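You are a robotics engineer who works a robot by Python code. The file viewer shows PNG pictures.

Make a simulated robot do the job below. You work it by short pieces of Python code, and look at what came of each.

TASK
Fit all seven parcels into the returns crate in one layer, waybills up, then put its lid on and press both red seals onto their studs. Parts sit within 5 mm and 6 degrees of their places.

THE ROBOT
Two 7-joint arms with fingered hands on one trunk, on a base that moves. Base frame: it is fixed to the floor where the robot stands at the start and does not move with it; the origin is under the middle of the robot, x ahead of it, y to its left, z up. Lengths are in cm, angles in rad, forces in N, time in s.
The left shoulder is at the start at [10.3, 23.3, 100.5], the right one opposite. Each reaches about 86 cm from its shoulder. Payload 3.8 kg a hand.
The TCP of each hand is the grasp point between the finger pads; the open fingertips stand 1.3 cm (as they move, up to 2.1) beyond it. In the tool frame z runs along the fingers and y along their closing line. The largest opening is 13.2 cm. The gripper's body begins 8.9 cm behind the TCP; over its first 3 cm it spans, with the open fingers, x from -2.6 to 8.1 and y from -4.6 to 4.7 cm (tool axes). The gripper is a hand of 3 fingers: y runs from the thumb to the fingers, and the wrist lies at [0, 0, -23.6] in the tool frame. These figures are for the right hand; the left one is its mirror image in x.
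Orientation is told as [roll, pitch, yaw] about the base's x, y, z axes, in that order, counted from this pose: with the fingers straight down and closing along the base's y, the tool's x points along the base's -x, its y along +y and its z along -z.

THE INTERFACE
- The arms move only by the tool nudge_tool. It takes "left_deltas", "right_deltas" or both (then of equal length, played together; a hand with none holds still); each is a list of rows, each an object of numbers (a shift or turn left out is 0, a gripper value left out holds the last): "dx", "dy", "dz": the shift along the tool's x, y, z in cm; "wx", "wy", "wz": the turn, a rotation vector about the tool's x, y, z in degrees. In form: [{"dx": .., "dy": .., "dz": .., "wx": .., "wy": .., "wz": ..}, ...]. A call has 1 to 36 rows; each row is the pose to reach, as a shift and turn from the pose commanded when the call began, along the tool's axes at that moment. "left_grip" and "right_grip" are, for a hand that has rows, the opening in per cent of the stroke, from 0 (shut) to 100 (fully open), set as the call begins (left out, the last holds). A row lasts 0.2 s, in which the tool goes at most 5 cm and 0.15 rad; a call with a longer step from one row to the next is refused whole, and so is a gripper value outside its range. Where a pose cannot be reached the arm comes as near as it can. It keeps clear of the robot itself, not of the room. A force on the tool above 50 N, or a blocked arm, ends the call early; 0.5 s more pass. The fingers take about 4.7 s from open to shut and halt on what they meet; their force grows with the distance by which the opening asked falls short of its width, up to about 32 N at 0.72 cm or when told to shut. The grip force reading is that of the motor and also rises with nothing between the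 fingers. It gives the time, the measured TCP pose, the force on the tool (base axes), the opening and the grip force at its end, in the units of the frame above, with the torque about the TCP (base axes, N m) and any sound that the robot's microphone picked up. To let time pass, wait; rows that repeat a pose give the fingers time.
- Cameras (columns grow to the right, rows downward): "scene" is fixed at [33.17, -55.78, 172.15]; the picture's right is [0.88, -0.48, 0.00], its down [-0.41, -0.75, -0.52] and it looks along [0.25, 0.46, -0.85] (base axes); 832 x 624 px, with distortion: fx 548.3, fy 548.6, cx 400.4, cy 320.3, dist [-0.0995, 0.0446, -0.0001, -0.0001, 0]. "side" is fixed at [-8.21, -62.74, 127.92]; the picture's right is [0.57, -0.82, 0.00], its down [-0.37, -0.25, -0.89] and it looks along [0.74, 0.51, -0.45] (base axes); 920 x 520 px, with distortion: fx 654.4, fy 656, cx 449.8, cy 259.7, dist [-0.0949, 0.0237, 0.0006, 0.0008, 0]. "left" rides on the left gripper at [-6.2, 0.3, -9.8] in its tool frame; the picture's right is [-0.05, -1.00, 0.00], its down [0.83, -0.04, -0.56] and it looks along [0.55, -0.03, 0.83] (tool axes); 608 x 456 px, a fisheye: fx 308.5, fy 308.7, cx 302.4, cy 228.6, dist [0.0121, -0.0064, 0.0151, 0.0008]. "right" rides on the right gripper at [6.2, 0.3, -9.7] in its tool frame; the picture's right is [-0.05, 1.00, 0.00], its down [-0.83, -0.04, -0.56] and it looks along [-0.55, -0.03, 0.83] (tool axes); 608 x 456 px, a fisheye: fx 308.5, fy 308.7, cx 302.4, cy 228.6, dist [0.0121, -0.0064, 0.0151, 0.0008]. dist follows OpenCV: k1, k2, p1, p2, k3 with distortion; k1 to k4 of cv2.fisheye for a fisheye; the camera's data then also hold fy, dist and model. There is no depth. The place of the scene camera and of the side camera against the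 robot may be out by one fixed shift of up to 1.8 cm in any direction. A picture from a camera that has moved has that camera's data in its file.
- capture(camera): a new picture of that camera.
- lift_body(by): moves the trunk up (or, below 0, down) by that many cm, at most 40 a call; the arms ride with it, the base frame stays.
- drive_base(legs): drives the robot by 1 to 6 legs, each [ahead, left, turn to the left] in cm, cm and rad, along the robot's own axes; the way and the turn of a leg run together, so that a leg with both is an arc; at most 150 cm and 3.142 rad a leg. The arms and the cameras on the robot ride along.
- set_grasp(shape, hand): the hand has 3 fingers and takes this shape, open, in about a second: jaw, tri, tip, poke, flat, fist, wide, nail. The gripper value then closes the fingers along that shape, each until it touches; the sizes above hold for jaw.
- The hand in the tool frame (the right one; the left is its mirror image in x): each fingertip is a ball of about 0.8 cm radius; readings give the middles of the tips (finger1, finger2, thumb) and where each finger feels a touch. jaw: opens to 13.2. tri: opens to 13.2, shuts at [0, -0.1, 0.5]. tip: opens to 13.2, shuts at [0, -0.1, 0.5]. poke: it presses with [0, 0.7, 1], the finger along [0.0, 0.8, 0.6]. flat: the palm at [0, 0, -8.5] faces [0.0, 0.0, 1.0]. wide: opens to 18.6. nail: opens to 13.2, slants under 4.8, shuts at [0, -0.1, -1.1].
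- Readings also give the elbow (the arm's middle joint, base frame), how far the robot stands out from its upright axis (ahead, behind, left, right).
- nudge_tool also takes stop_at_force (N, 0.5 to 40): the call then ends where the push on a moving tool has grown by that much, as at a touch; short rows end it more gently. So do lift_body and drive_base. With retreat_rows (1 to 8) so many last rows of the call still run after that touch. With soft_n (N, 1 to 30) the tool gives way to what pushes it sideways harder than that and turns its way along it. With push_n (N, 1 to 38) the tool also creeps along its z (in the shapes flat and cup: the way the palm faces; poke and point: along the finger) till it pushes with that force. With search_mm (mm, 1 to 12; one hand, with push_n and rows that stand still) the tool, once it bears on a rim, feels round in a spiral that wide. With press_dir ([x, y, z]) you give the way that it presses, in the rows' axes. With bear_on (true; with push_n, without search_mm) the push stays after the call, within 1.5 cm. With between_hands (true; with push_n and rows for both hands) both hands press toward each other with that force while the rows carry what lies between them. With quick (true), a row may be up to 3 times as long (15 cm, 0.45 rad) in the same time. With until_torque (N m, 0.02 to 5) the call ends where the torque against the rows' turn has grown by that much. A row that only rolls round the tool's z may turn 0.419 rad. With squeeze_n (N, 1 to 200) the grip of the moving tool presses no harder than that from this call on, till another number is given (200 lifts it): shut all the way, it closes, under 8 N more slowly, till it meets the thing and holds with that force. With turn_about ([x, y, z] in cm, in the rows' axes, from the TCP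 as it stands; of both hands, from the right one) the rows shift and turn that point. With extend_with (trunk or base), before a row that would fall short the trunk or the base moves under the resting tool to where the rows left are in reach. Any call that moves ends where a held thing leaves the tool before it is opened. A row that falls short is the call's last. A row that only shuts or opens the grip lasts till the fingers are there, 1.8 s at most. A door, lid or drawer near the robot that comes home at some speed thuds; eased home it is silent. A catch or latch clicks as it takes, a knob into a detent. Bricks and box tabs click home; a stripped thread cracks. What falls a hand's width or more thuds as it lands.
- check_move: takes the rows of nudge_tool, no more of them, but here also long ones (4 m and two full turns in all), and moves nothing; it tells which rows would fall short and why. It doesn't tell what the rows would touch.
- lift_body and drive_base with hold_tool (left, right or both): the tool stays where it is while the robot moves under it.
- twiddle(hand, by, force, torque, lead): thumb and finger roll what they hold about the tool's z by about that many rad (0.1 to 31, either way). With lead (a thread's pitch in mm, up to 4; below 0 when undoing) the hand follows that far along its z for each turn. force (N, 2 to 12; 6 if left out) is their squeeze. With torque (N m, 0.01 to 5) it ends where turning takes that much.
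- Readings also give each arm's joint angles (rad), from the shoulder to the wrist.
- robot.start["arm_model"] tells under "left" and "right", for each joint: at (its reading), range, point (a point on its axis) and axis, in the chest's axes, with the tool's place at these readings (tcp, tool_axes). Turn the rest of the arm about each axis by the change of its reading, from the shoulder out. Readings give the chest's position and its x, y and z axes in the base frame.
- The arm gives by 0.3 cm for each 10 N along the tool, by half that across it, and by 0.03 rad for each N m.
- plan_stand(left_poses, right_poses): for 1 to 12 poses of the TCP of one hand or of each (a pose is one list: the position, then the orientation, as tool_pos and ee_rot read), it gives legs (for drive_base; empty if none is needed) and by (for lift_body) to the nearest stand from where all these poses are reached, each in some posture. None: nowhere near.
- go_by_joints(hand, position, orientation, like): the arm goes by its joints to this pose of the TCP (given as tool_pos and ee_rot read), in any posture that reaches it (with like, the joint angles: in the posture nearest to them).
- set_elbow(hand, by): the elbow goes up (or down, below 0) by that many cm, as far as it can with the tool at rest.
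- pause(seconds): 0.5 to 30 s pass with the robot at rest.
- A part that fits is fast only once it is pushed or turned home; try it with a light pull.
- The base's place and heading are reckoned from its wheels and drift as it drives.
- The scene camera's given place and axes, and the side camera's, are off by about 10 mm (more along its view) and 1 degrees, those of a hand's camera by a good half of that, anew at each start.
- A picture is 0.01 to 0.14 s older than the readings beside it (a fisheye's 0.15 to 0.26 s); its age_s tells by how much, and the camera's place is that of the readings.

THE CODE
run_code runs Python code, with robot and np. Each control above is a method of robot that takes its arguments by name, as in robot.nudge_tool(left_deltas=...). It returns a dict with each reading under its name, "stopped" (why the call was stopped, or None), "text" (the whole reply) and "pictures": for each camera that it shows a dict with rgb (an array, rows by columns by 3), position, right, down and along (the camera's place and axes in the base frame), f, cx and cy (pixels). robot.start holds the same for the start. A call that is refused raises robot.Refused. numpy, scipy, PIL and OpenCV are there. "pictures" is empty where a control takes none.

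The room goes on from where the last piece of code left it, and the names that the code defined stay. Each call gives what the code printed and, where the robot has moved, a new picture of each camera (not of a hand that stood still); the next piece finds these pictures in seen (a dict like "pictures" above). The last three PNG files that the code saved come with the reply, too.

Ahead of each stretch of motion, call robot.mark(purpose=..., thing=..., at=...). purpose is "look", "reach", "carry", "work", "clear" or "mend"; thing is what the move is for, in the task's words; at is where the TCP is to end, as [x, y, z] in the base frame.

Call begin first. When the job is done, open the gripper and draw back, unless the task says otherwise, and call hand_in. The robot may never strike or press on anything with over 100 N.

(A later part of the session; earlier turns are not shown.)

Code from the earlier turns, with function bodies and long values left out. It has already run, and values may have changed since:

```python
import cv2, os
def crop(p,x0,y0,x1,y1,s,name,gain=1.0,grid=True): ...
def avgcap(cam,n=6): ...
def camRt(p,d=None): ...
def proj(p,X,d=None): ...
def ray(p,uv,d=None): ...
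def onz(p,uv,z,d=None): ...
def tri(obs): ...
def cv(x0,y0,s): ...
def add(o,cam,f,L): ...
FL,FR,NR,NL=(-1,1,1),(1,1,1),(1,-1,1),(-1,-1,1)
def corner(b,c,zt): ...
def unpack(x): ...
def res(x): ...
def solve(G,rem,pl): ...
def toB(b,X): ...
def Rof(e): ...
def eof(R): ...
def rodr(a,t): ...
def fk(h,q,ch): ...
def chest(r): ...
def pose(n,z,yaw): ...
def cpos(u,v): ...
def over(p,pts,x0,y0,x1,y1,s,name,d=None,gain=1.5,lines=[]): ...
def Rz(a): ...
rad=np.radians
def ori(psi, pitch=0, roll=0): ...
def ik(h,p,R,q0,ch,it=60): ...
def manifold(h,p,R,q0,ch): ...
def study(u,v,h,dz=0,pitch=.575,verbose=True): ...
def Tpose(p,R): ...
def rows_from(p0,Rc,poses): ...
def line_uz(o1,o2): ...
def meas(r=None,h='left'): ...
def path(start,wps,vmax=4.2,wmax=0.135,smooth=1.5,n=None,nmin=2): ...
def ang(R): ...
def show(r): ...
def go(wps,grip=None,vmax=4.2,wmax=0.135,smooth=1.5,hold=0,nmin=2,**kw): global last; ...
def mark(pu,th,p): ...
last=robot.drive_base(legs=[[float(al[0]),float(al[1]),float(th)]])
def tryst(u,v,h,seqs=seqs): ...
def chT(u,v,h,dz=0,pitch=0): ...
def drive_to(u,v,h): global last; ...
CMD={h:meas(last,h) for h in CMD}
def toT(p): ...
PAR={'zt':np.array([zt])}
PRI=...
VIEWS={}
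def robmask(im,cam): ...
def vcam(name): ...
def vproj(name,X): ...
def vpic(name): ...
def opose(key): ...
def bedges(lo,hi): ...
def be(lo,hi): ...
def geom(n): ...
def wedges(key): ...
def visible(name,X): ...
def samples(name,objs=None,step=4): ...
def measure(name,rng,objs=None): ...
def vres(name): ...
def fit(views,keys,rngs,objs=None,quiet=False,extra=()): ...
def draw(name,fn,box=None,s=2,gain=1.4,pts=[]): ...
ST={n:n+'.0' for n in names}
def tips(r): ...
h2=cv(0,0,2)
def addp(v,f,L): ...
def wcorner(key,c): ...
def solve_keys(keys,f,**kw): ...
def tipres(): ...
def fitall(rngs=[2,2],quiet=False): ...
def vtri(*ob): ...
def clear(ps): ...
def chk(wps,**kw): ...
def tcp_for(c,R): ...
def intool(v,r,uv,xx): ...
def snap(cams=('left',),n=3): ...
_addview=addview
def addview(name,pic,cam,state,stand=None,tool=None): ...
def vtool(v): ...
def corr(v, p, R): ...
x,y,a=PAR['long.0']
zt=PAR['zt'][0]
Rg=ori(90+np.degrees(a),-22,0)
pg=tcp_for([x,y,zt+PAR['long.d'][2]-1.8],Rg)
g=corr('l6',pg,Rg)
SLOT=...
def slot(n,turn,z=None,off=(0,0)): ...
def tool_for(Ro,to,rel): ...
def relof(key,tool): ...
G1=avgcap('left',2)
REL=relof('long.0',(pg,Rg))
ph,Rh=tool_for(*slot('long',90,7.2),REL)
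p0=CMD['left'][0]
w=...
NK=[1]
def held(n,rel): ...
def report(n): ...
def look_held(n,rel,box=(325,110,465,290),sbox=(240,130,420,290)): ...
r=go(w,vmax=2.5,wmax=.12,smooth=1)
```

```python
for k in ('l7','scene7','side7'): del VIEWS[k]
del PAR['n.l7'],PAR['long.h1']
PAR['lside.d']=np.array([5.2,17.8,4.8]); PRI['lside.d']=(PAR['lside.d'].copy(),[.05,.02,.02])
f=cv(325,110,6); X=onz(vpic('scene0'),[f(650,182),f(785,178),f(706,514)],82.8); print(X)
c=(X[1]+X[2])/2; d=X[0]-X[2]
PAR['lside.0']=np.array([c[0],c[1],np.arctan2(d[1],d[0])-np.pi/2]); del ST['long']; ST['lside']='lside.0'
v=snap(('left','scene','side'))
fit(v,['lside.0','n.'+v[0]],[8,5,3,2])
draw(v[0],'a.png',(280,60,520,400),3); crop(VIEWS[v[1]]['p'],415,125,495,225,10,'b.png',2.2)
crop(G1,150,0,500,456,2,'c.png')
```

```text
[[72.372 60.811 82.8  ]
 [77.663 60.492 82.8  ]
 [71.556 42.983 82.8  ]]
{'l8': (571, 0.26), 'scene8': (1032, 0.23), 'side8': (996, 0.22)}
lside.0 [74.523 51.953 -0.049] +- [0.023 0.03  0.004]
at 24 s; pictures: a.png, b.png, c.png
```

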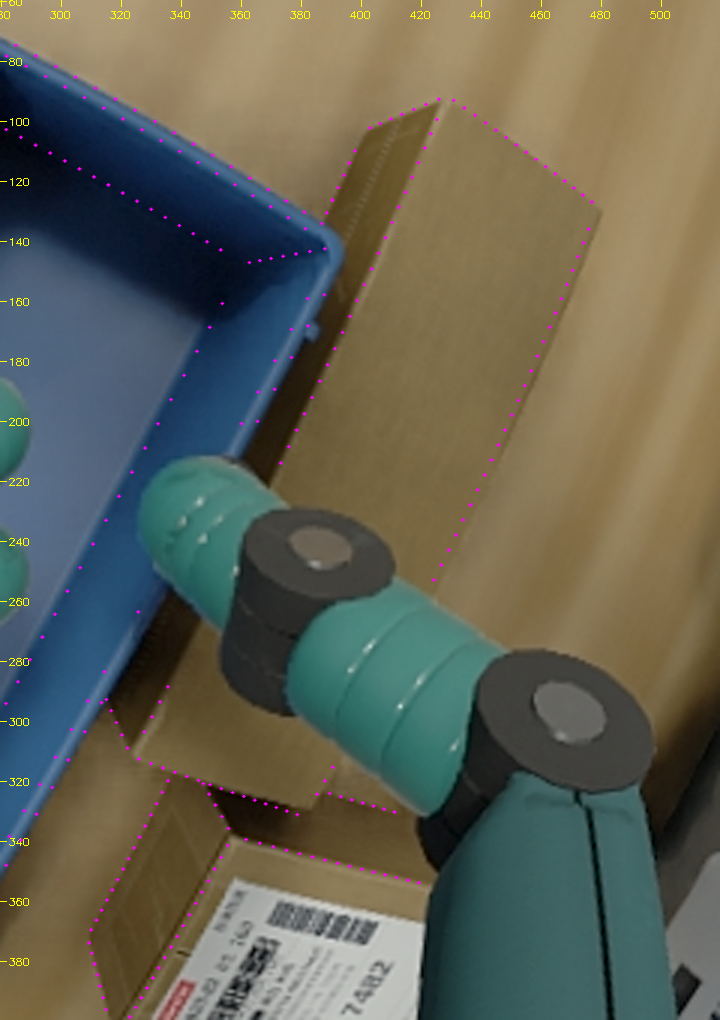

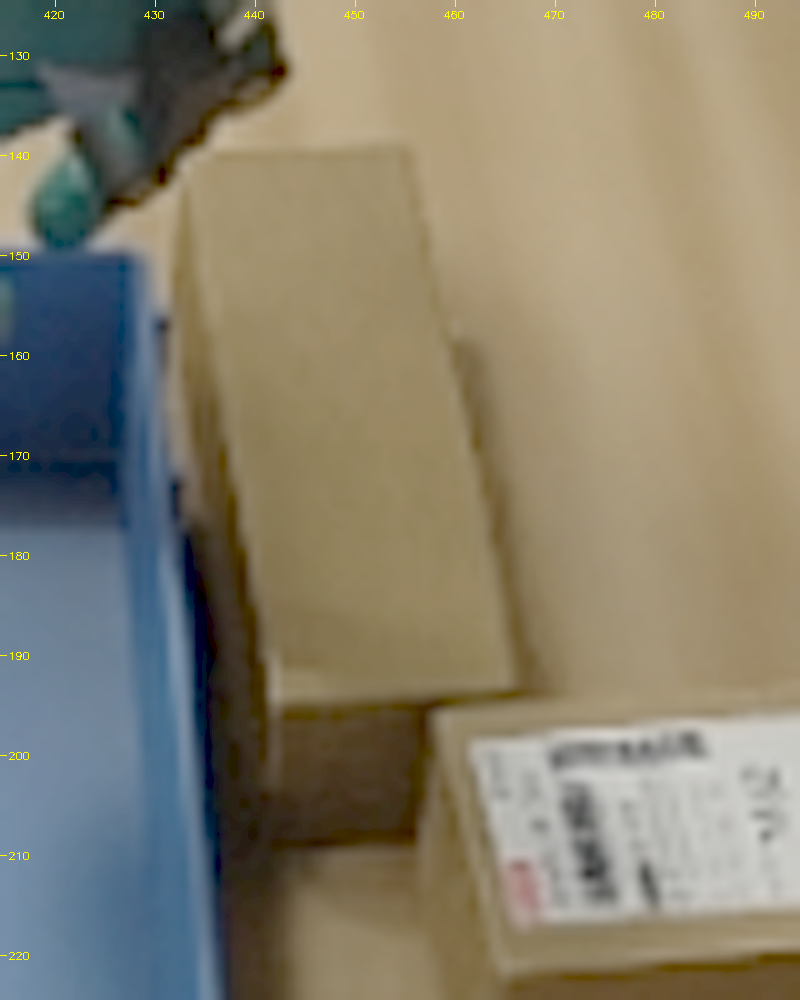

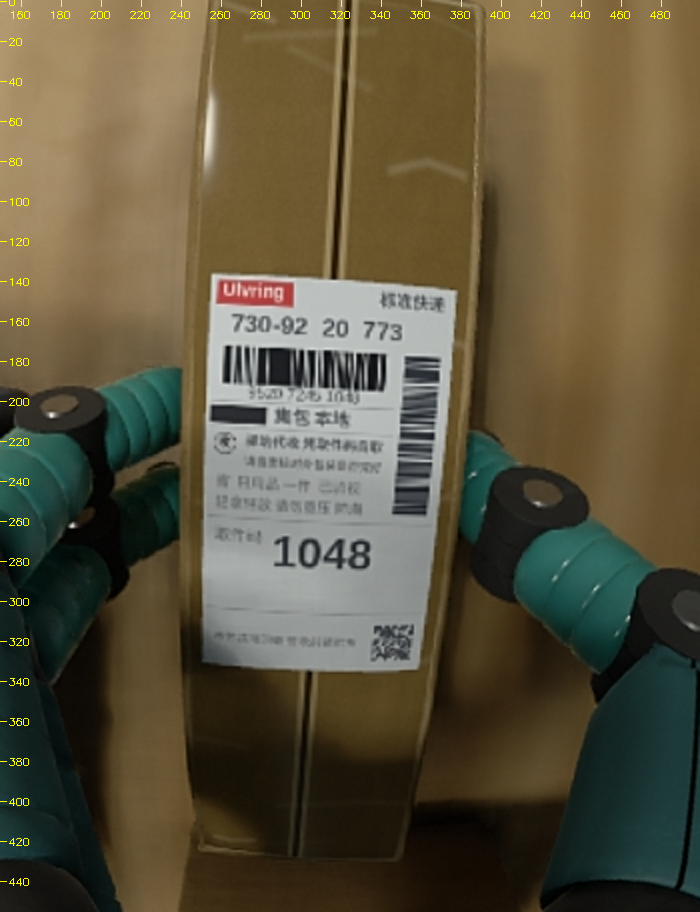

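```python
def spheres(gap):
    y=gap/2+0.85; S=[]
    for x,sg,dy in ((-1.2,1,1.15),(1.2,1,1.15),(0,-1,.3)):
        tip=np.array([x,sg*y,.5]); dip=np.array([x,sg*min(y+dy,6.9),-2.]); pip=np.array([x,sg*min(5.8,3.6+y*.6),-5.]); base=np.array([x,sg*2.9,-9])
        for a,b,r0,r1 in ((tip,dip,.8,.9),(dip,pip,.9,1.),(pip,base,1.,1.)):
            for t in np.linspace(0,1,4)[:-1]: S.append(np.r_[a+(b-a)*t,r0+(r1-r0)*t])
    S+=[[0,2,-11,2.9],[0,-2,-11,2.9],[0,0,-14,3.8],[0,0,-18,3.8],[0,0,-23.6,3.9],[-8.3,1.2,-11.4,2.2],[5,0,-10,1.6],[5,0,-12,1.6]]
    return np.array(S,float)
def boxdist(X,lo,hi): 
    d=np.maximum(np.array(lo)-X,X-np.array(hi)); return np.linalg.norm(np.maximum(d,0),axis=1)+np.minimum(d.max(1),0)
def obst(n):
    bs=geom(n)[1]
    if n=='crate': bs=bs+[([s*1.3-.4,-s*14.55-.4,6.4],[s*1.3+.4,-s*14.55+.4,8.2]) for s in (1,-1)]
    return bs
def coll(ps,gap,skip=(),heldn=None,rel=None):
    S=spheres(gap); out={}
    if heldn:
        E=geom(heldn)[0]; Q=np.concatenate([np.linspace(a,b,25) for a,b in E]); U,V,_=PAR[heldn+'.d']
        Q=np.r_[Q,[[a*U/2,b*V/2,0] for a in np.linspace(-1,1,15) for b in np.linspace(-1,1,15)]]@rel[0].T+rel[1]
    for i,(p,R) in enumerate(ps):
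        sets=[('hand',S[:,:3]@R.T+p,S[:,3])]+([('held',Q@R.T+p,0)] if heldn else [])
        for nm,X,rr in sets:
            ds={'table':(X[:,2]-PAR['zt'][0]-rr).min(),'shelf':min((boxdist(X,lo,hi)-rr).min() for lo,hi in (([76.6,-39,113.4],[100,95,200]),([89.5,-25.6,87.5],[100,85,115]),([86,-20.2,87.6],[90,-5,95.8]),([86.6,6,87.6],[90,21.2,95.8]),([86,32.2,87.6],[90,47.4,95.8]),([86,58,87.6],[90,74,95.8])))}
            for n,key in ST.items():
                if n in skip or n==heldn: continue
                Ro,to=opose(key); Y=(X-to)@Ro; ds[n]=min((boxdist(Y,lo,hi)-rr).min() for lo,hi in obst(n))
            for n,d in ds.items():
                if d<3 and d<out.get(nm+'-'+n,(9,))[0]: out[nm+'-'+n]=(round(float(d),2),i)
    return out
def chk(wps,gap=None,skip=(),heldn=None,rel=None,start=None,reach=True,**kw):
    ps=path(start or CMD['left'],wps,**kw); kw['n']=60; fine=path(start or CMD['left'],wps,**kw)
    print(len(ps),coll(fine,gap or last['left_finger_gap'],skip,heldn,rel),robot.check_move(left_deltas=rows_from(*CMD['left'],ps))['text'].split('\n')[0] if reach else '')
Rd=ori(87.2,-22,6); f2=np.array([1.2,4.25,.5]); pd=np.array([72.95,52.03,84.0])-Rd@f2
w=[(pd+[-1,0,3],Rd),(pd,Rd)]
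chk(w+[(pd+[3,-.15,-.4],Rd)],gap=6.9,vmax=1.5,smooth=1,reach=False)
mark('mend','long brown parcel',pd+[3,-.15,-.4])
r=go(w,grip=53,vmax=1.5,smooth=1)
v=snap(); fit(v,['n.'+v[0]],[8,4,2]); print(vtool(v[0])[0],pd)
```

```text
14 {'hand-shelf': (1.05, 36), 'hand-crate': (1.36, 45), 'hand-lside': (0.01, 59)} 
t 27.2 stopped None | p [77.15 52.65 85.4 ] ori [ 87.27 -21.83   6.07] | cmd-p [ 0.01 -0.06 -0.08] F [-0.2 -0.7  0.2] gap 6.92 0.1
   tips [[-1.17, 4.24, 0.5], [1.19, 4.25, 0.66], [0.04, -4.41, 0.44]] q [1.717, 1.773, -1.674, 1.157, -1.553, 1.138, -0.014] elbow [ 46.  39. 115.] chest [15.16, -17.58, 108.25]
    left joints allow a turn about the tool's z of [2.967, -2.967]
    stops so far 1
{'l9': (275, 0.32)}
[76.95  52.859 85.471] [77.157 52.585 85.322]
at 27 s; pictures: scene, left, side
```

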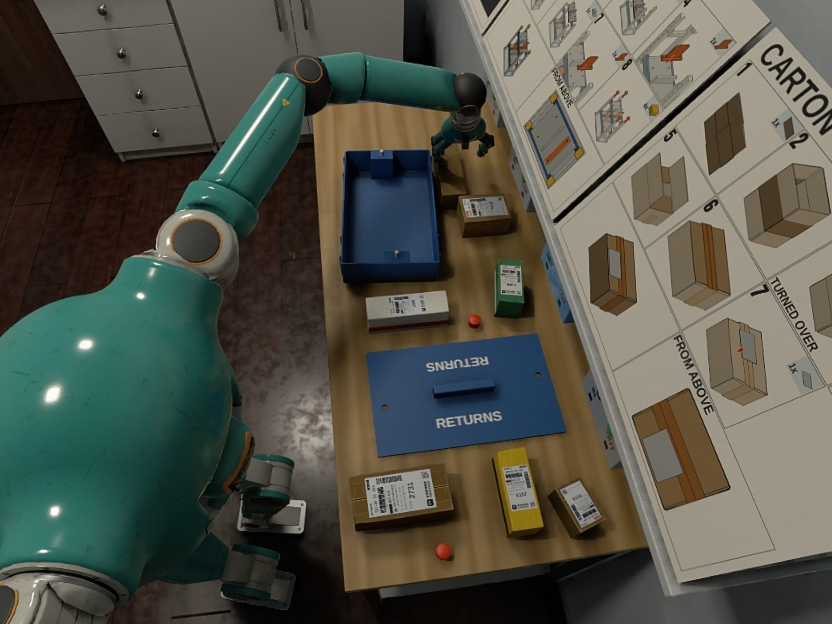

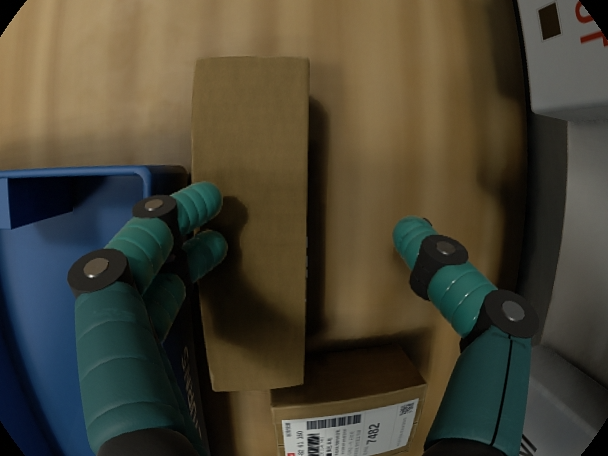

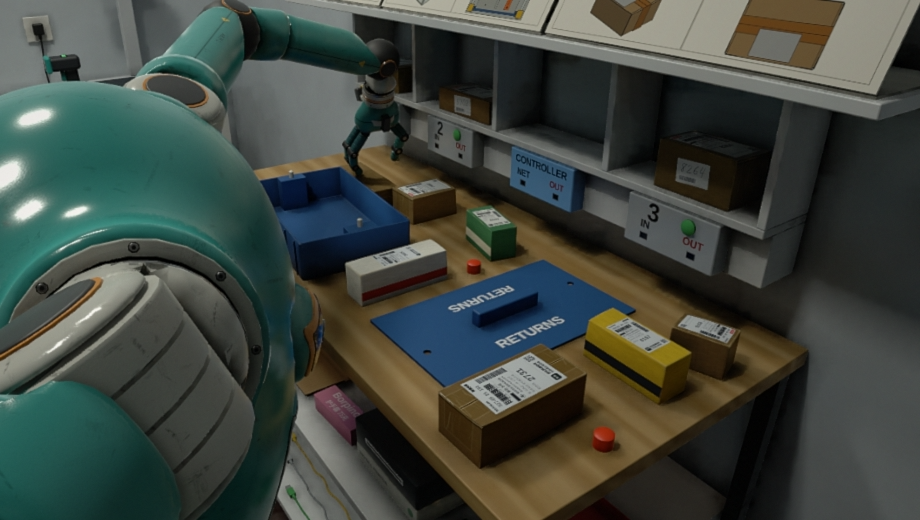

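```python
p0,Rc=CMD['left']
r=go([(p0+[0.15,-.15,-1.1],Rc)],vmax=.2,stop_at_force=4)
```

```text
t 28.7 stopped stopped in row 5 (left hand): the force on the tool changed by as much as was asked; the commanded pose now lies on the row's line, as far along as the tool got | p [77.07 52.53 85.25] ori [ 87.27 -21.83   6.07] | cmd-p [0. 0. 0.] F [ 0.3 -0.7  0.2] gap 6.92 0.1
   tips [[-1.17, 4.24, 0.5], [1.19, 4.29, 0.5], [0.04, -4.41, 0.44]] q [1.712, 1.77, -1.672, 1.154, -1.553, 1.136, -0.014] elbow [ 46.  39. 115.] chest [15.15, -17.58, 108.25]
    left_touch [None, [1.57, 4.44, 1.41], None]
    left joints allow a turn about the tool's z of [2.967, -2.967]
    stops so far 1
    stopped in row 5 (left hand) the force on the tool changed by as much as was asked; the commanded pose now lies on the row's line, as far along as the tool got
at 29 s; pictures: scene, side
```

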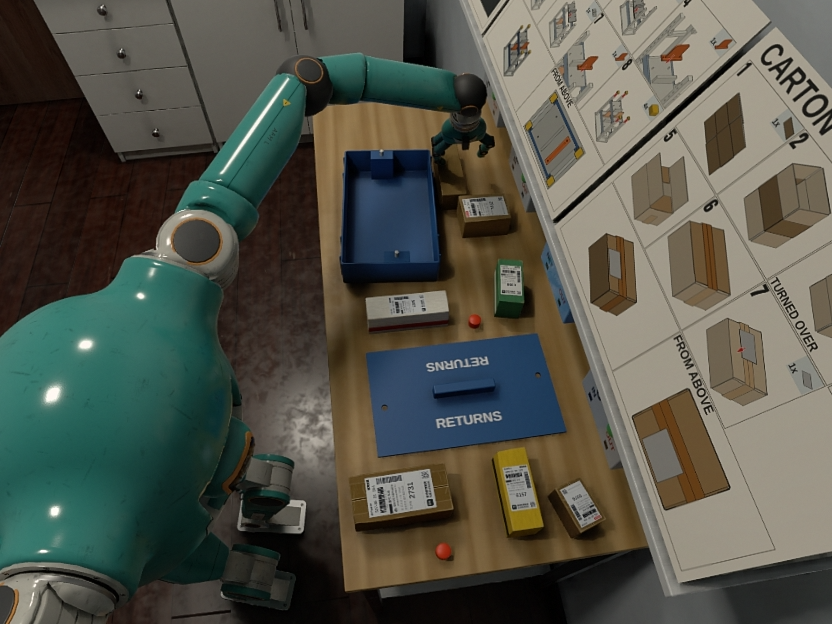

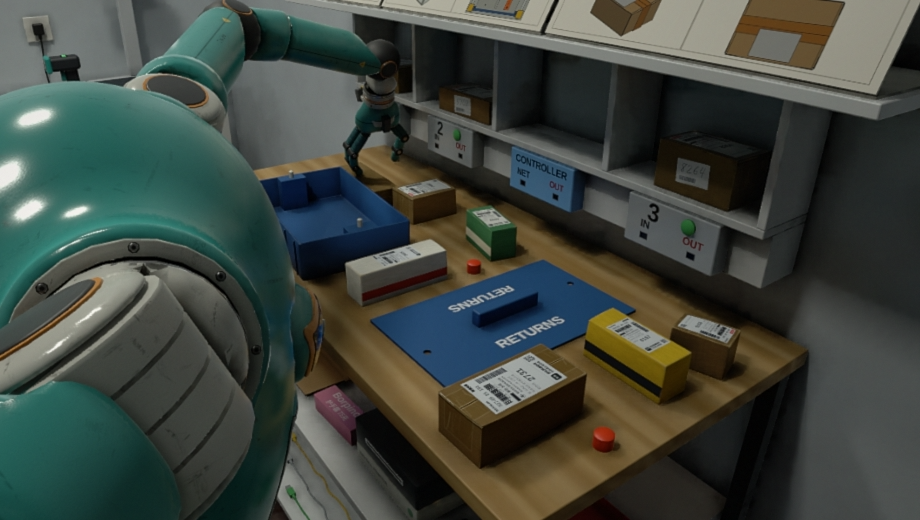

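```python
p0,Rc=CMD['left']
r=go([(p0+[0,0,-.15],Rc),(p0+[3.1,0,-.15],Rc)],vmax=.4,smooth=0,push_n=5,press_dir=[float(a) for a in Rc.T@[0,0,-1]])
CMD['left']=meas()
PAR['lside.1']=PAR['lside.0']+[3,0,0]; ST['lside']='lside.1'
v=snap(('left','scene','side')); draw(v[0],'a.png')
```

```text
t 31.4 stopped None | p [79.98 52.65 85.17] ori [ 87.21 -21.89   5.79] | cmd-p [ 0.19 -0.12 -0.07] F [-0.8  0.8  5.3] gap 6.89 0.2
   tips [[-1.17, 4.24, 0.5], [1.22, 4.1, 0.46], [0.04, -4.41, 0.44]] q [1.705, 1.649, -1.651, 0.958, -1.518, 1.161, -0.096] elbow [ 49.  37. 113.] chest [15.11, -17.59, 108.26]
    left_touch [None, [1.56, 4.23, 1.44], None]
    left joints allow a turn about the tool's z of [2.793, -2.967]
    stops so far 1
at 31 s; pictures: scene, left, side, a.png
```

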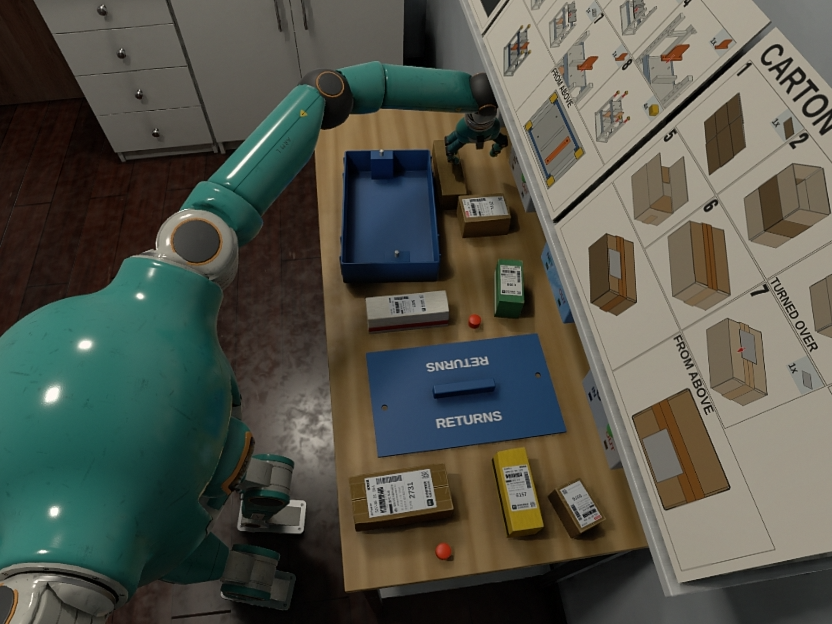

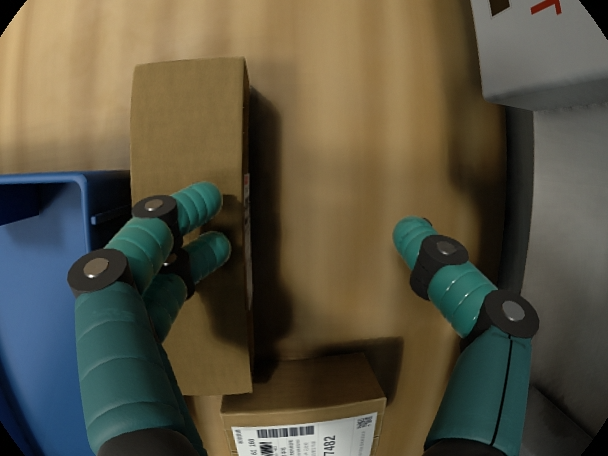

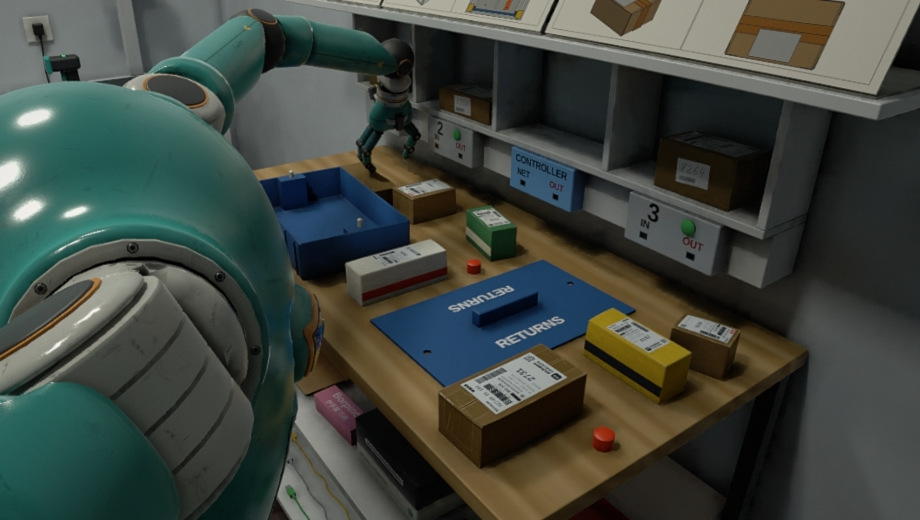

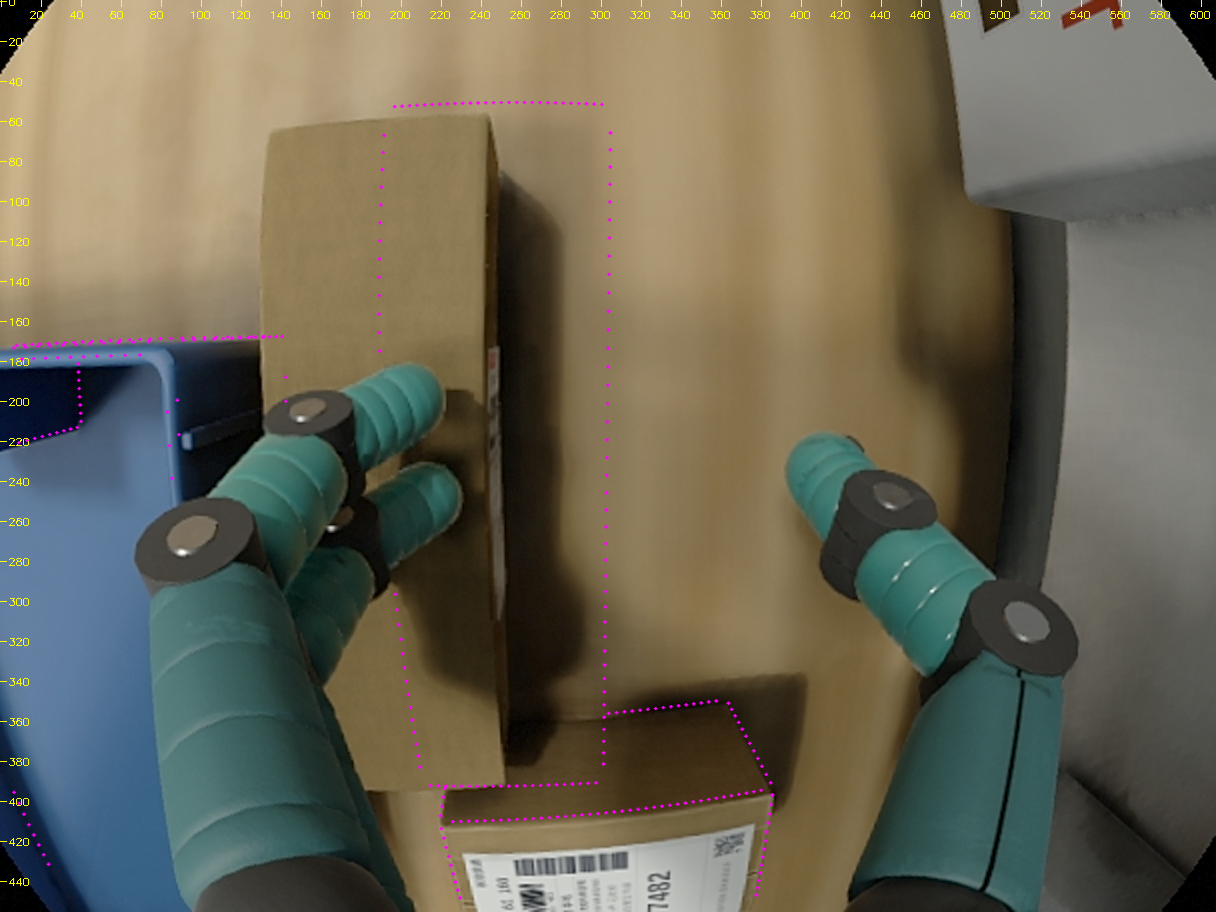

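```python
ST['lside']='lside.0'; del PAR['lside.1']
for k in v: VIEWS[k]['state']['lside']='lside.0'
fit(v,['n.'+v[0]],[8,4,2]); print(vtool(v[0])[0]-meas()[0])
del VIEWS[v[1]],VIEWS[v[2]]
Rd=ori(87.2,-8,21); thb=np.array([0,-4.35,.45]); pd=np.array([73.1,51.8,84.1])-Rd@thb
p0,Rc=CMD['left']
w=[(p0+[-.3,0,1.0],ori(87.2,-22,8)),([76.5,52.5,88.2],ori(87.2,-21,13)),([72.5,52.2,88.3],ori(87.2,-14,17)),(pd+[0.4,0,2.5],Rd),(pd,Rd)]
print(pd); chk(w,gap=6.9,vmax=2,smooth=.7,skip=['lside']); chk([(pd+[3.1,0,-.6],Rd)],start=(pd+[0,0,-.6],Rd),reach=False,gap=6.9)
```

```text
{'l10': (265, 0.4), 'scene10': (1051, 0.21), 'side10': (985, 0.22)}
[-0.174  0.154 -0.067]
[68.89  52.165 82.972]
10 {'hand-shelf': (1.55, 7), 'hand-crate': (-0.44, 59), 'hand-table': (2.03, 59)} every row is in reach
3 {'hand-table': (1.43, 0), 'hand-crate': (-0.59, 0), 'hand-lside': (-0.15, 0)}
at 31 s; pictures: scene, side
```

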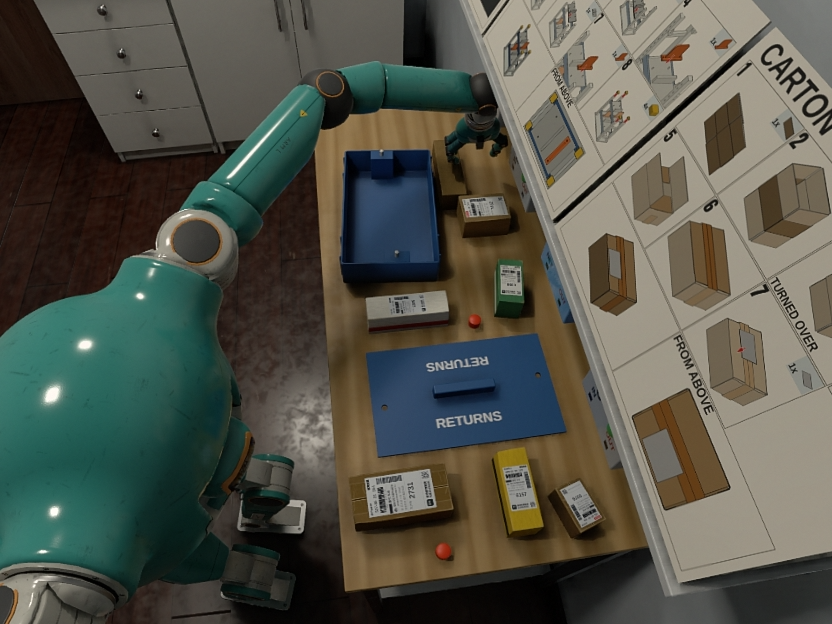

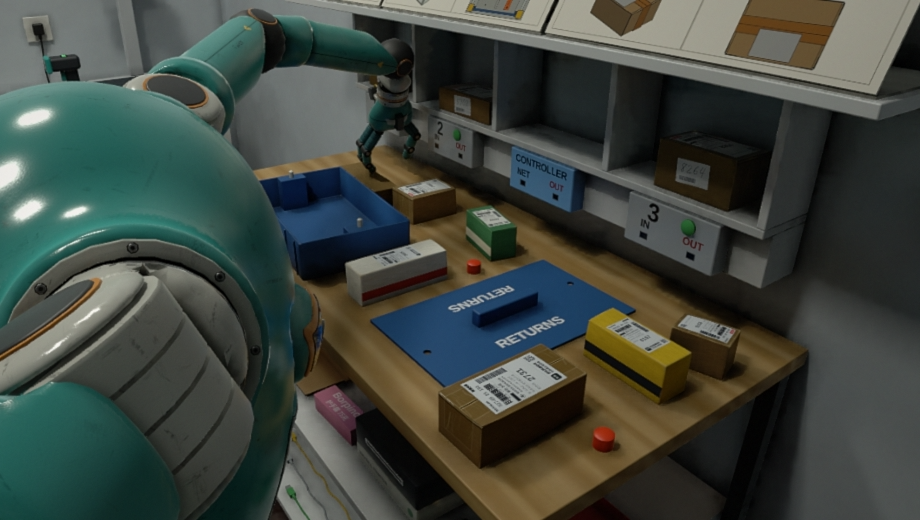

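```python
Rd=ori(101,-10,22); pd=np.array([73.2,51.8,84.15])-Rd@thb
w=[(p0+[-.3,0,1.0],ori(87.2,-22,8)),([76.5,52.3,88.0],ori(89,-21,13)),([72.5,51.6,88.3],ori(95,-15,18)),(pd+[0.4,0,2.5],Rd),(pd,Rd)]
ps=path(CMD['left'],w+[(pd+[0,0,-.6],Rd),(pd+[3.1,0,-.6],Rd)],vmax=2,smooth=.7,n=80); c=coll(ps,6.9,skip=['lside']); print(c)
if min(x[0] for x in c.values())>0.6:
    r=go(w,vmax=2,smooth=.7)
    r=go([(pd+[0,0,-1.1],Rd)],vmax=.25,stop_at_force=4)
```

```text
{'hand-shelf': (1.58, 8), 'hand-crate': (0.5, 79), 'hand-table': (1.32, 72)}
at 31 s; pictures: none, as the robot has not moved
```

```python
r=go(w,vmax=2,smooth=.7)
r=go([(pd+[0,0,-1.1],Rd)],vmax=.25,stop_at_force=4)
```

```text
t 33.8 stopped None | p [69.45 51.12 82.75] ori [100.85 -10.14  22.35] | cmd-p [-0.42  0.08  0.21] F [ 0.3 -0.8 -0.1] gap 6.93 0.1
   tips [[-1.17, 4.24, 0.5], [1.17, 4.2, 0.59], [0.04, -4.41, 0.44]] q [1.593, 2.126, -1.754, 1.637, -1.52, 0.691, 0.332] elbow [ 35.  42. 119.] chest [15.16, -17.58, 108.25]
    left joints allow a turn about the tool's z of [3.316, -2.618]
    stops so far 1
t 35.3 stopped stopped in row 5 (left hand): the force on the tool changed by as much as was asked; the commanded pose now lies on the row's line, as far along as the tool got | p [69.22 51.08 82.48] ori [100.96 -10.14  22.46] | cmd-p [0. 0. 0.] F [-0.5  0.2  1.6] gap 7.02 0.0
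   tips [[-1.17, 4.24, 0.5], [1.17, 4.2, 0.59], [0.0, -4.4, 0.4]] q [1.585, 2.122, -1.758, 1.637, -1.524, 0.679, 0.339] elbow [ 35.  41. 119.] chest [15.14, -17.59, 108.25]
    left_touch [None, None, [0.12, -4.12, 1.25]]
    left joints allow a turn about the tool's z of [3.316, -2.618]
    stops so far 1
    stopped in row 5 (left hand) the force on the tool changed by as much as was asked; the commanded pose now lies on the row's line, as far along as the tool got
at 35 s; pictures: scene, left, side
```

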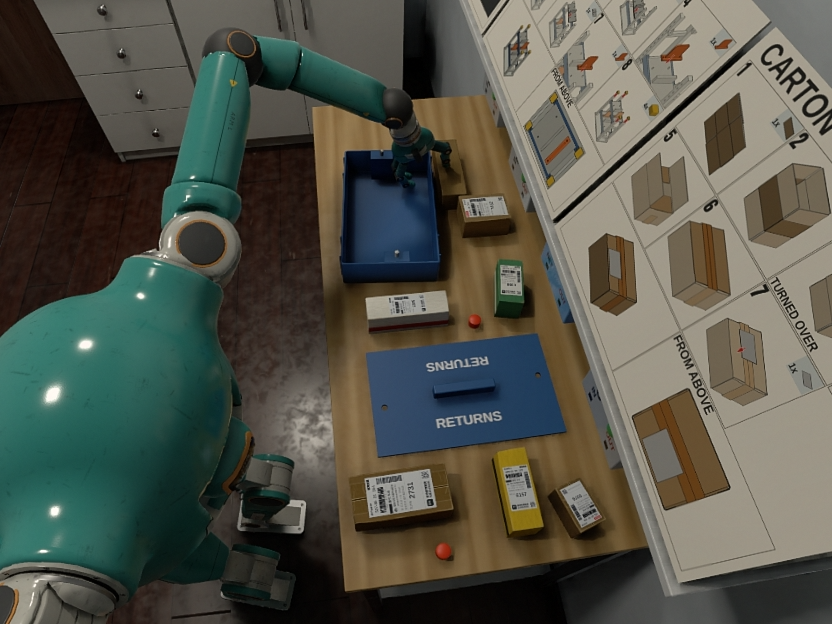

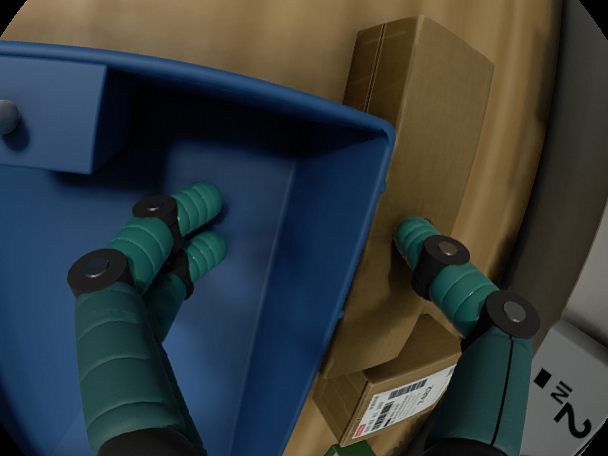

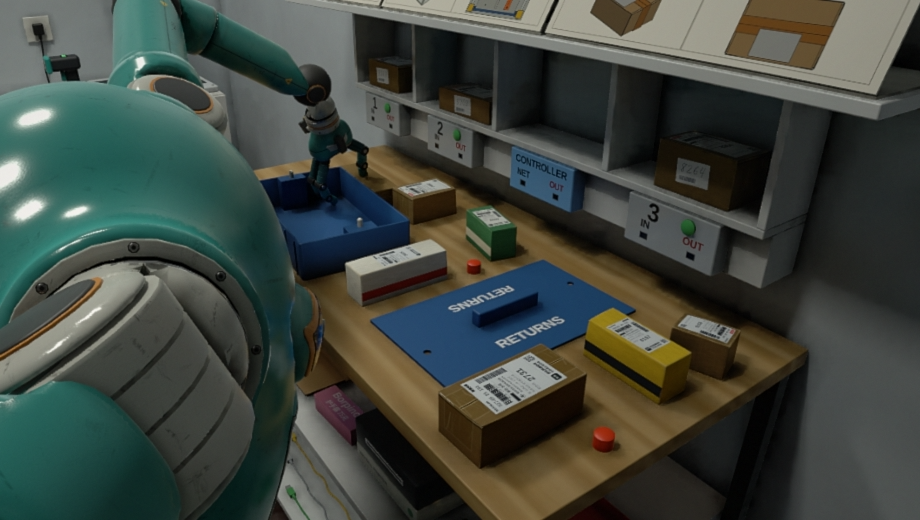

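```python
p0,Rc=CMD['left']
r=go([(p0+[0,0,-.12],Rc),(p0+[2.95,0,-.12],Rc)],vmax=.4,smooth=0,push_n=6,press_dir=[float(a) for a in Rc.T@[0,0,-1]])
CMD['left']=meas()
PAR['lside.1']=PAR['lside.0']+[2.6,0,0]; ST['lside']='lside.1'
v=snap(('left','scene','side')); draw(v[1],'a.png',(400,110,520,240),7)
```

```text
t 37.8 stopped None | p [72.17 51.03 82.54] ori [101.25 -10.26  23.09] | cmd-p [ 0.    0.05 -0.18] F [-2.5 -0.8  6.7] gap 7.01 0.0
   tips [[-1.17, 4.24, 0.5], [1.17, 4.2, 0.59], [-0.08, -4.39, 0.49]] q [1.583, 2.044, -1.731, 1.541, -1.496, 0.695, 0.321] elbow [ 38.  41. 118.] chest [14.92, -17.61, 108.3]
    left_touch [None, None, [0.1, -3.98, 0.9]]
    left joints allow a turn about the tool's z of [3.316, -2.618]
    stops so far 1
at 38 s; pictures: scene, left, side, a.png
```

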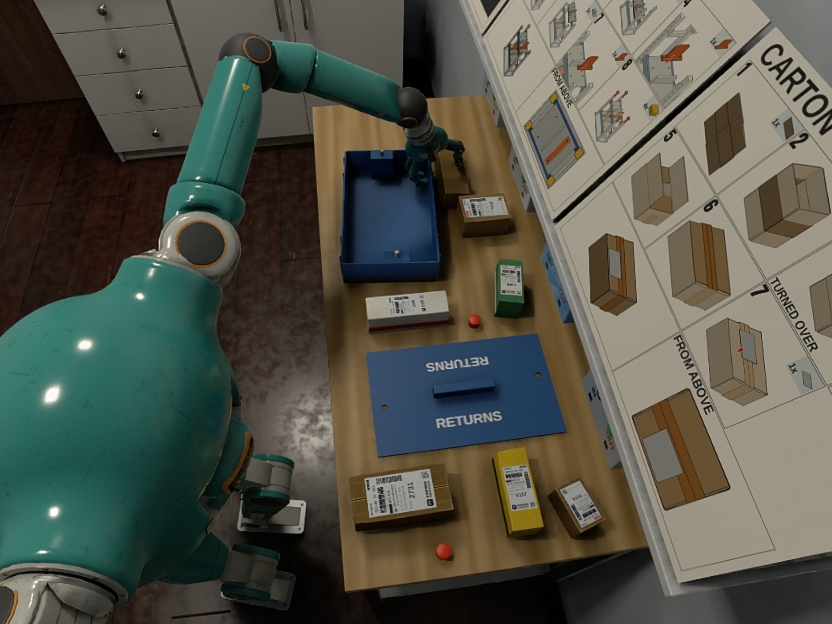

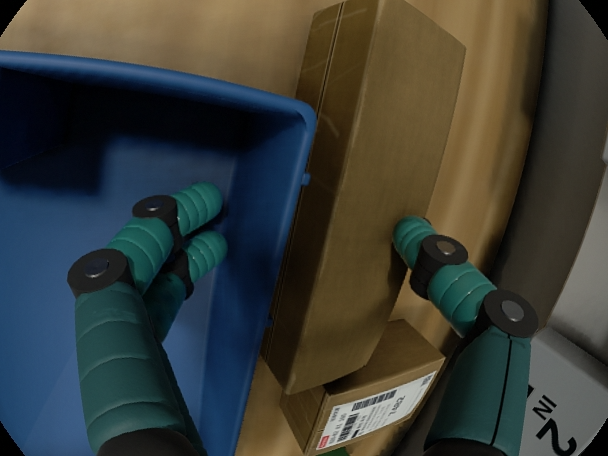

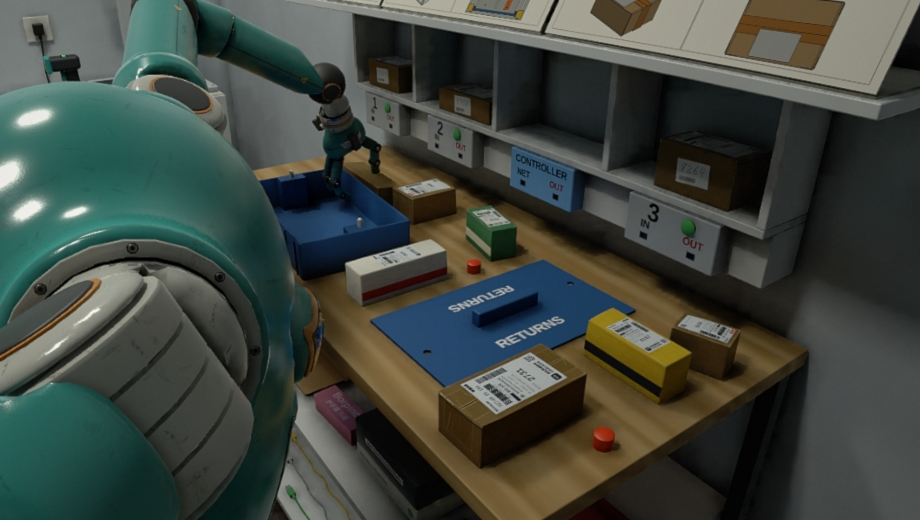

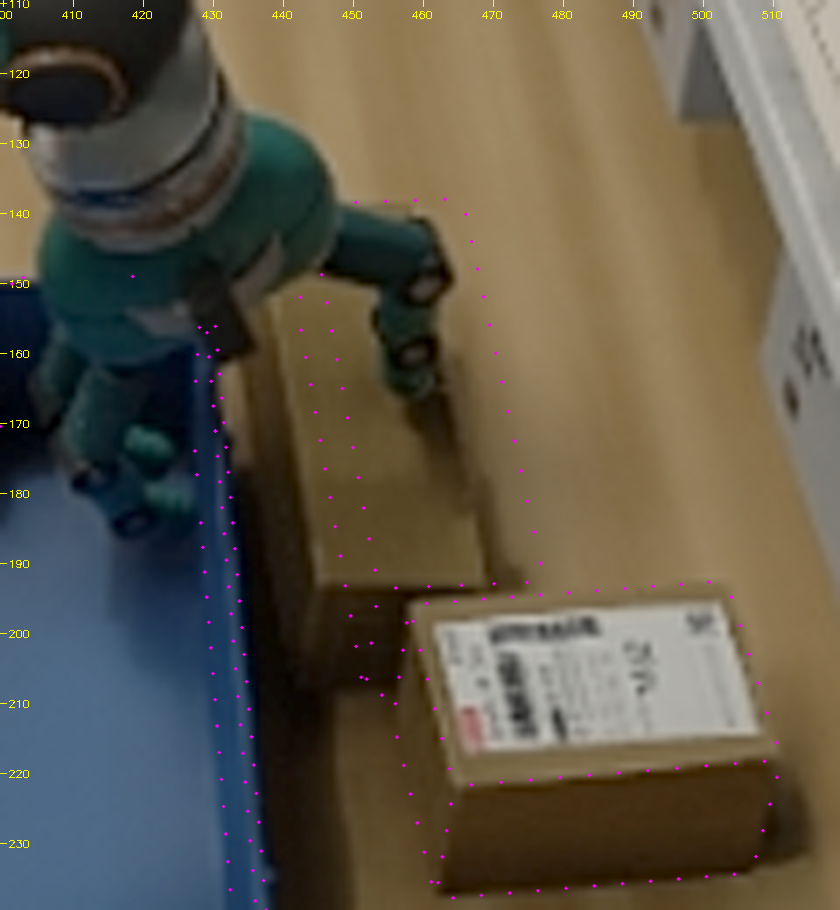

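```python
PAR['lside.1']=PAR['lside.0']+[.6,0.2,0]
fit(v,['lside.1','n.'+v[0]],[10,6,4,2]); print(vtool(v[0])[0]-meas()[0])
Rc_,tc_=opose(ST['crate'])
X,e=vtri((v[0],(305,179)),('l10',h2(187,441)),('l8',cv(280,60,3)(311,329))); print('rib',X,Rc_.T@(X-tc_),e)
for c in (FL,NL): print(Rc_.T@(wcorner('lside.1',c)-tc_))
print(Rc_.T@(opose('lside.1')[1]-tc_))
draw(v[0],'a.png')
```

```text
{'l11': (280, 0.42), 'scene11': (1007, 0.22), 'side11': (981, 0.23)}
lside.1 [75.351 51.775 -0.048] +- [0.019 0.044 0.003]
[-0.006  0.066 -0.067]
rib [70.614 53.771 84.538] [ 9.65  13.933  6.554] [0.19, 0.12, 0.08]
[11.531 21.164  4.8  ]
[12.386  3.384  4.8  ]
[14.556 12.399  0.   ]
at 38 s; pictures: a.png
```

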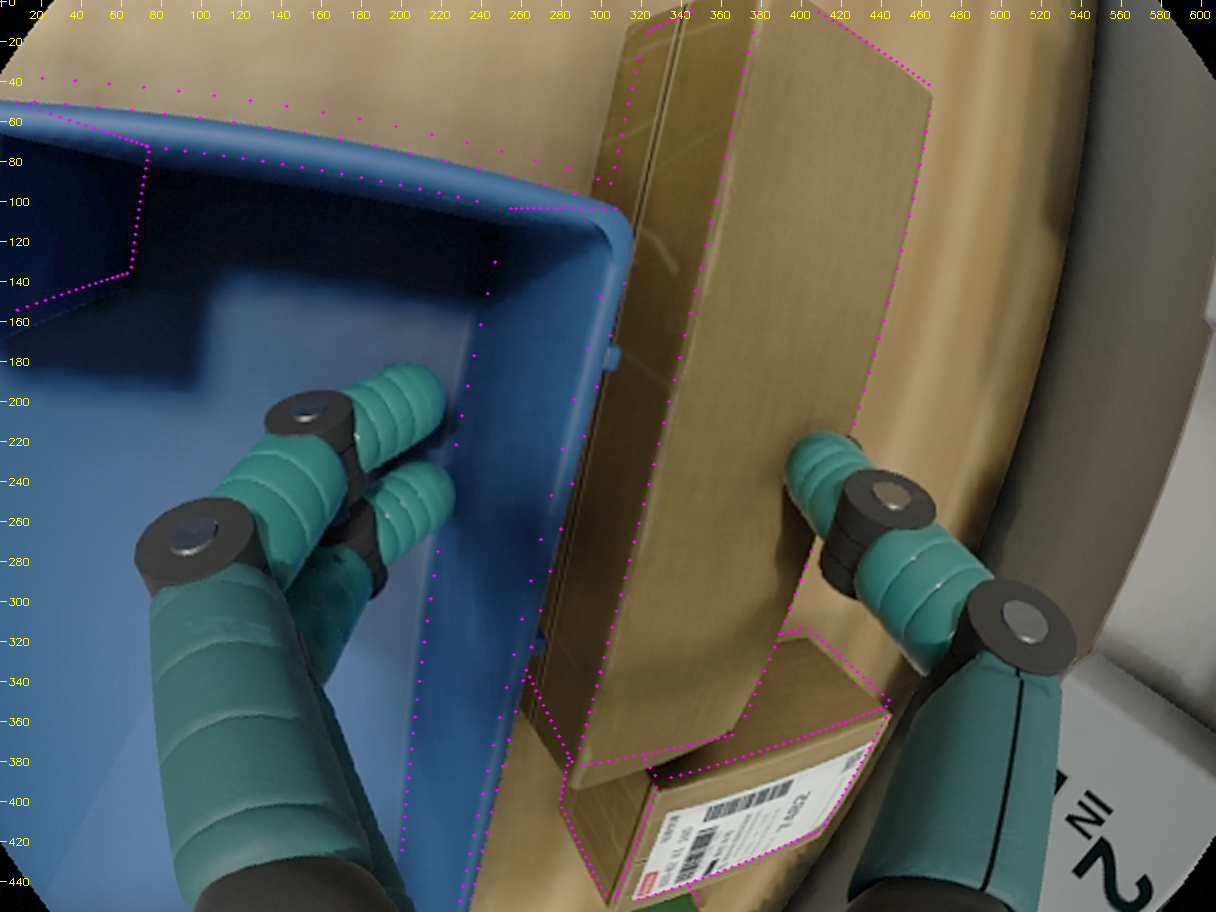

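```python
def spheres(gap):
    y=gap/2+0.85; S=[]
    for x,sg,dp in ((-1.2,1,np.interp(gap,[1.3,4.5,6.9,13.2],[3.,4.5,5.4,6.8])),(1.2,1,np.interp(gap,[1.3,4.5,6.9,13.2],[3.,4.5,5.4,6.8])),(0,-1,np.interp(gap,[1.3,4.5,6.9,13.2],[2.3,3.45,4.5,6.9]))):
        tip=np.array([x,sg*y,.55]); dip=np.array([x,sg*dp,-2.]); pip=np.array([x,sg*np.interp(gap,[1.3,4.5,6.9],[4.3,5.2,5.8]),-5.]); base=np.array([x,sg*2.9,-9])
        for a,b,r0,r1 in ((tip,dip,.8,.9),(dip,pip,.9,1.),(pip,base,1.,1.)):
            for t in np.linspace(0,1,4)[:-1]: S.append(np.r_[a+(b-a)*t,r0+(r1-r0)*t])
    S+=[[0,2,-11,2.9],[0,-2,-11,2.9],[0,0,-14,3.8],[0,0,-18,3.8],[0,0,-23.6,3.9],[-8.3,1.2,-11.4,2.2],[5,0,-10,1.6],[5,0,-12,1.6]]
    return np.array(S,float)
Rg=ori(86,-20,0); pg=np.array([71.55,52.0,80.9])-Rg@[0,6.3,.5]; pp=pg+[0,0,4.6]; Rp=ori(86,-20,3)
p0,Rc=CMD['left']
w=[(p0+[-.3,0,2],Rc),([72.5,51.3,88.7],ori(95,-16,15)),([76.3,51.4,88.3],ori(88,-22,10)),(pp+[0,0,1.2],ori(86,-21,7)),(pp,Rp)]
print(pg); chk(w,gap=11,vmax=1.6,smooth=.6,skip=['lside']); chk(w[:3],gap=7,vmax=1.6,smooth=.6,skip=['lside'],reach=False); chk([(pg+[0,0,3.3],Rg),(pg,Rg)],start=(pp,Rp),gap=11,reach=False)
```

```text
[77.823 51.39  81.37 ]
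11 {'hand-table': (0.67, 0), 'hand-crate': (0.36, 0), 'hand-shelf': (1.05, 53)} every row is in reach
9 {'hand-table': (1.42, 0), 'hand-crate': (0.45, 0), 'hand-shelf': (1.99, 59)} 
4 {'hand-shelf': (1.43, 0), 'hand-crate': (0.24, 49), 'hand-lside': (0.35, 59), 'hand-table': (1.66, 59)}
at 38 s; pictures: scene, side
```

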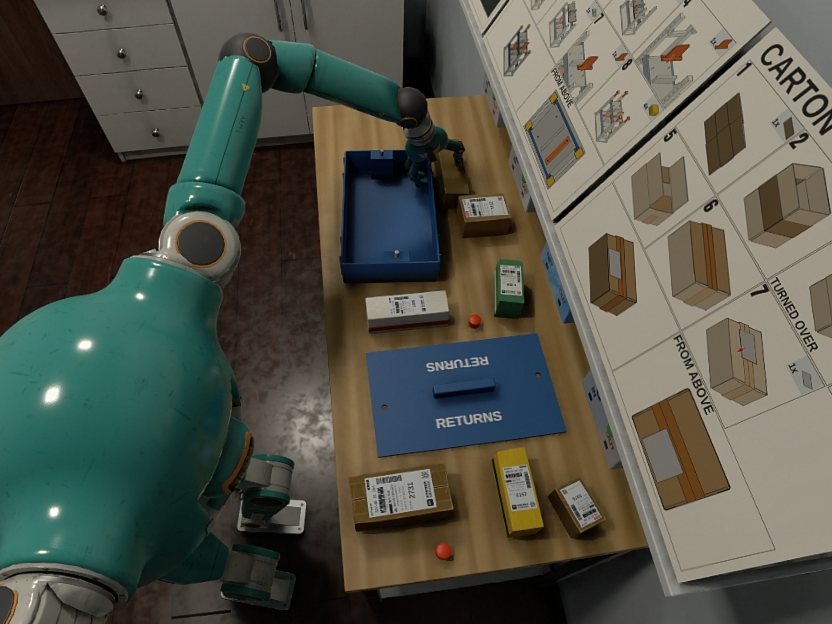

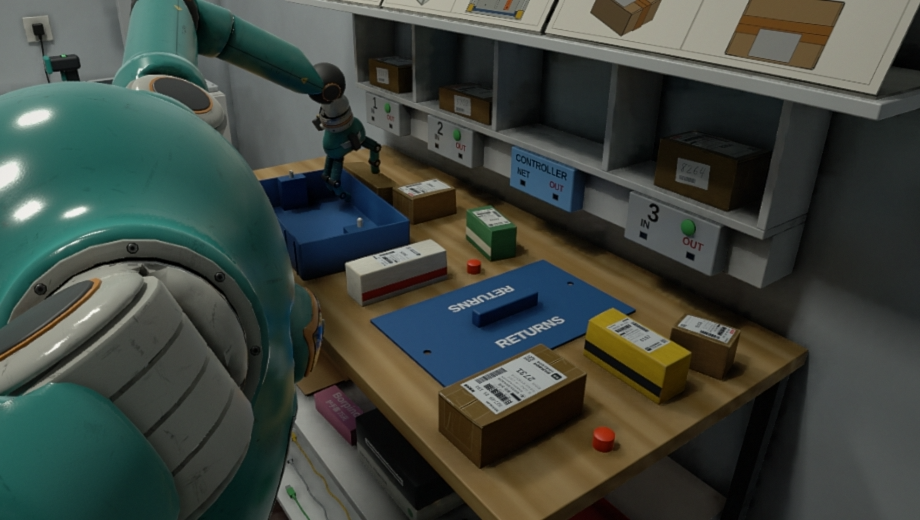

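```python
Rg=ori(86,-22,0); pg=np.array([71.55,52.0,80.9])-Rg@[0,6.3,.5]; pp=pg+[0,0,4.9]; Rp=ori(86,-22,5)
w=[(p0+[-.3,0,2],Rc),([72.5,51.3,88.7],ori(95,-16,15)),([76.3,51.4,88.3],ori(88,-22,12)),(pp+[0,0,1.0],ori(86,-22,9)),(pp,Rp)]
chk(w,gap=11,vmax=1.6,smooth=.6,skip=['lside'],reach=False)
r=go(w,grip=83,vmax=1.6,smooth=.6)
PAR['lside.2']=PAR['lside.1'].copy(); ST['lside']='lside.2'
v=snap(('left','scene','side')); fit(v,['lside.2','n.'+v[0]],[10,6,4,2]); print(vtool(v[0])[0],ang(vtool(v[0])[1]),pp)
pv,Rv=vtool(v[0]); draw(v[0],'a.png',pts=np.array(last['left_fingertips'])@Rv.T+pv)
```

```text
11 {'hand-table': (0.67, 0), 'hand-crate': (0.36, 0), 'hand-shelf': (1.53, 56)} 
t 40.5 stopped None | p [77.93 51.46 85.64] ori [ 85.43 -21.49   4.18] | cmd-p [-0.11 -0.09  0.62] F [ 0.4 -0.3  0.5] gap 10.89 0.1
   tips [[-1.26, 6.19, 0.54], [1.27, 6.32, 0.55], [-0.06, -6.35, 0.46]] q [1.627, 1.738, -1.524, 1.129, -1.583, 1.21, -0.038] elbow [ 46.  38. 114.] chest [15.06, -17.63, 108.32]
    left joints allow a turn about the tool's z of [2.967, -2.967]
    stops so far 1
{'l12': (297, 0.45), 'scene12': (1042, 0.23), 'side12': (991, 0.23)}
lside.2 [74.816 51.904 -0.054] +- [0.028 0.031 0.003]
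[77.982 51.613 85.561] [ 85.569 -21.585   4.258] [77.822 51.374 86.264]
at 40 s; pictures: scene, left, side, a.png
```

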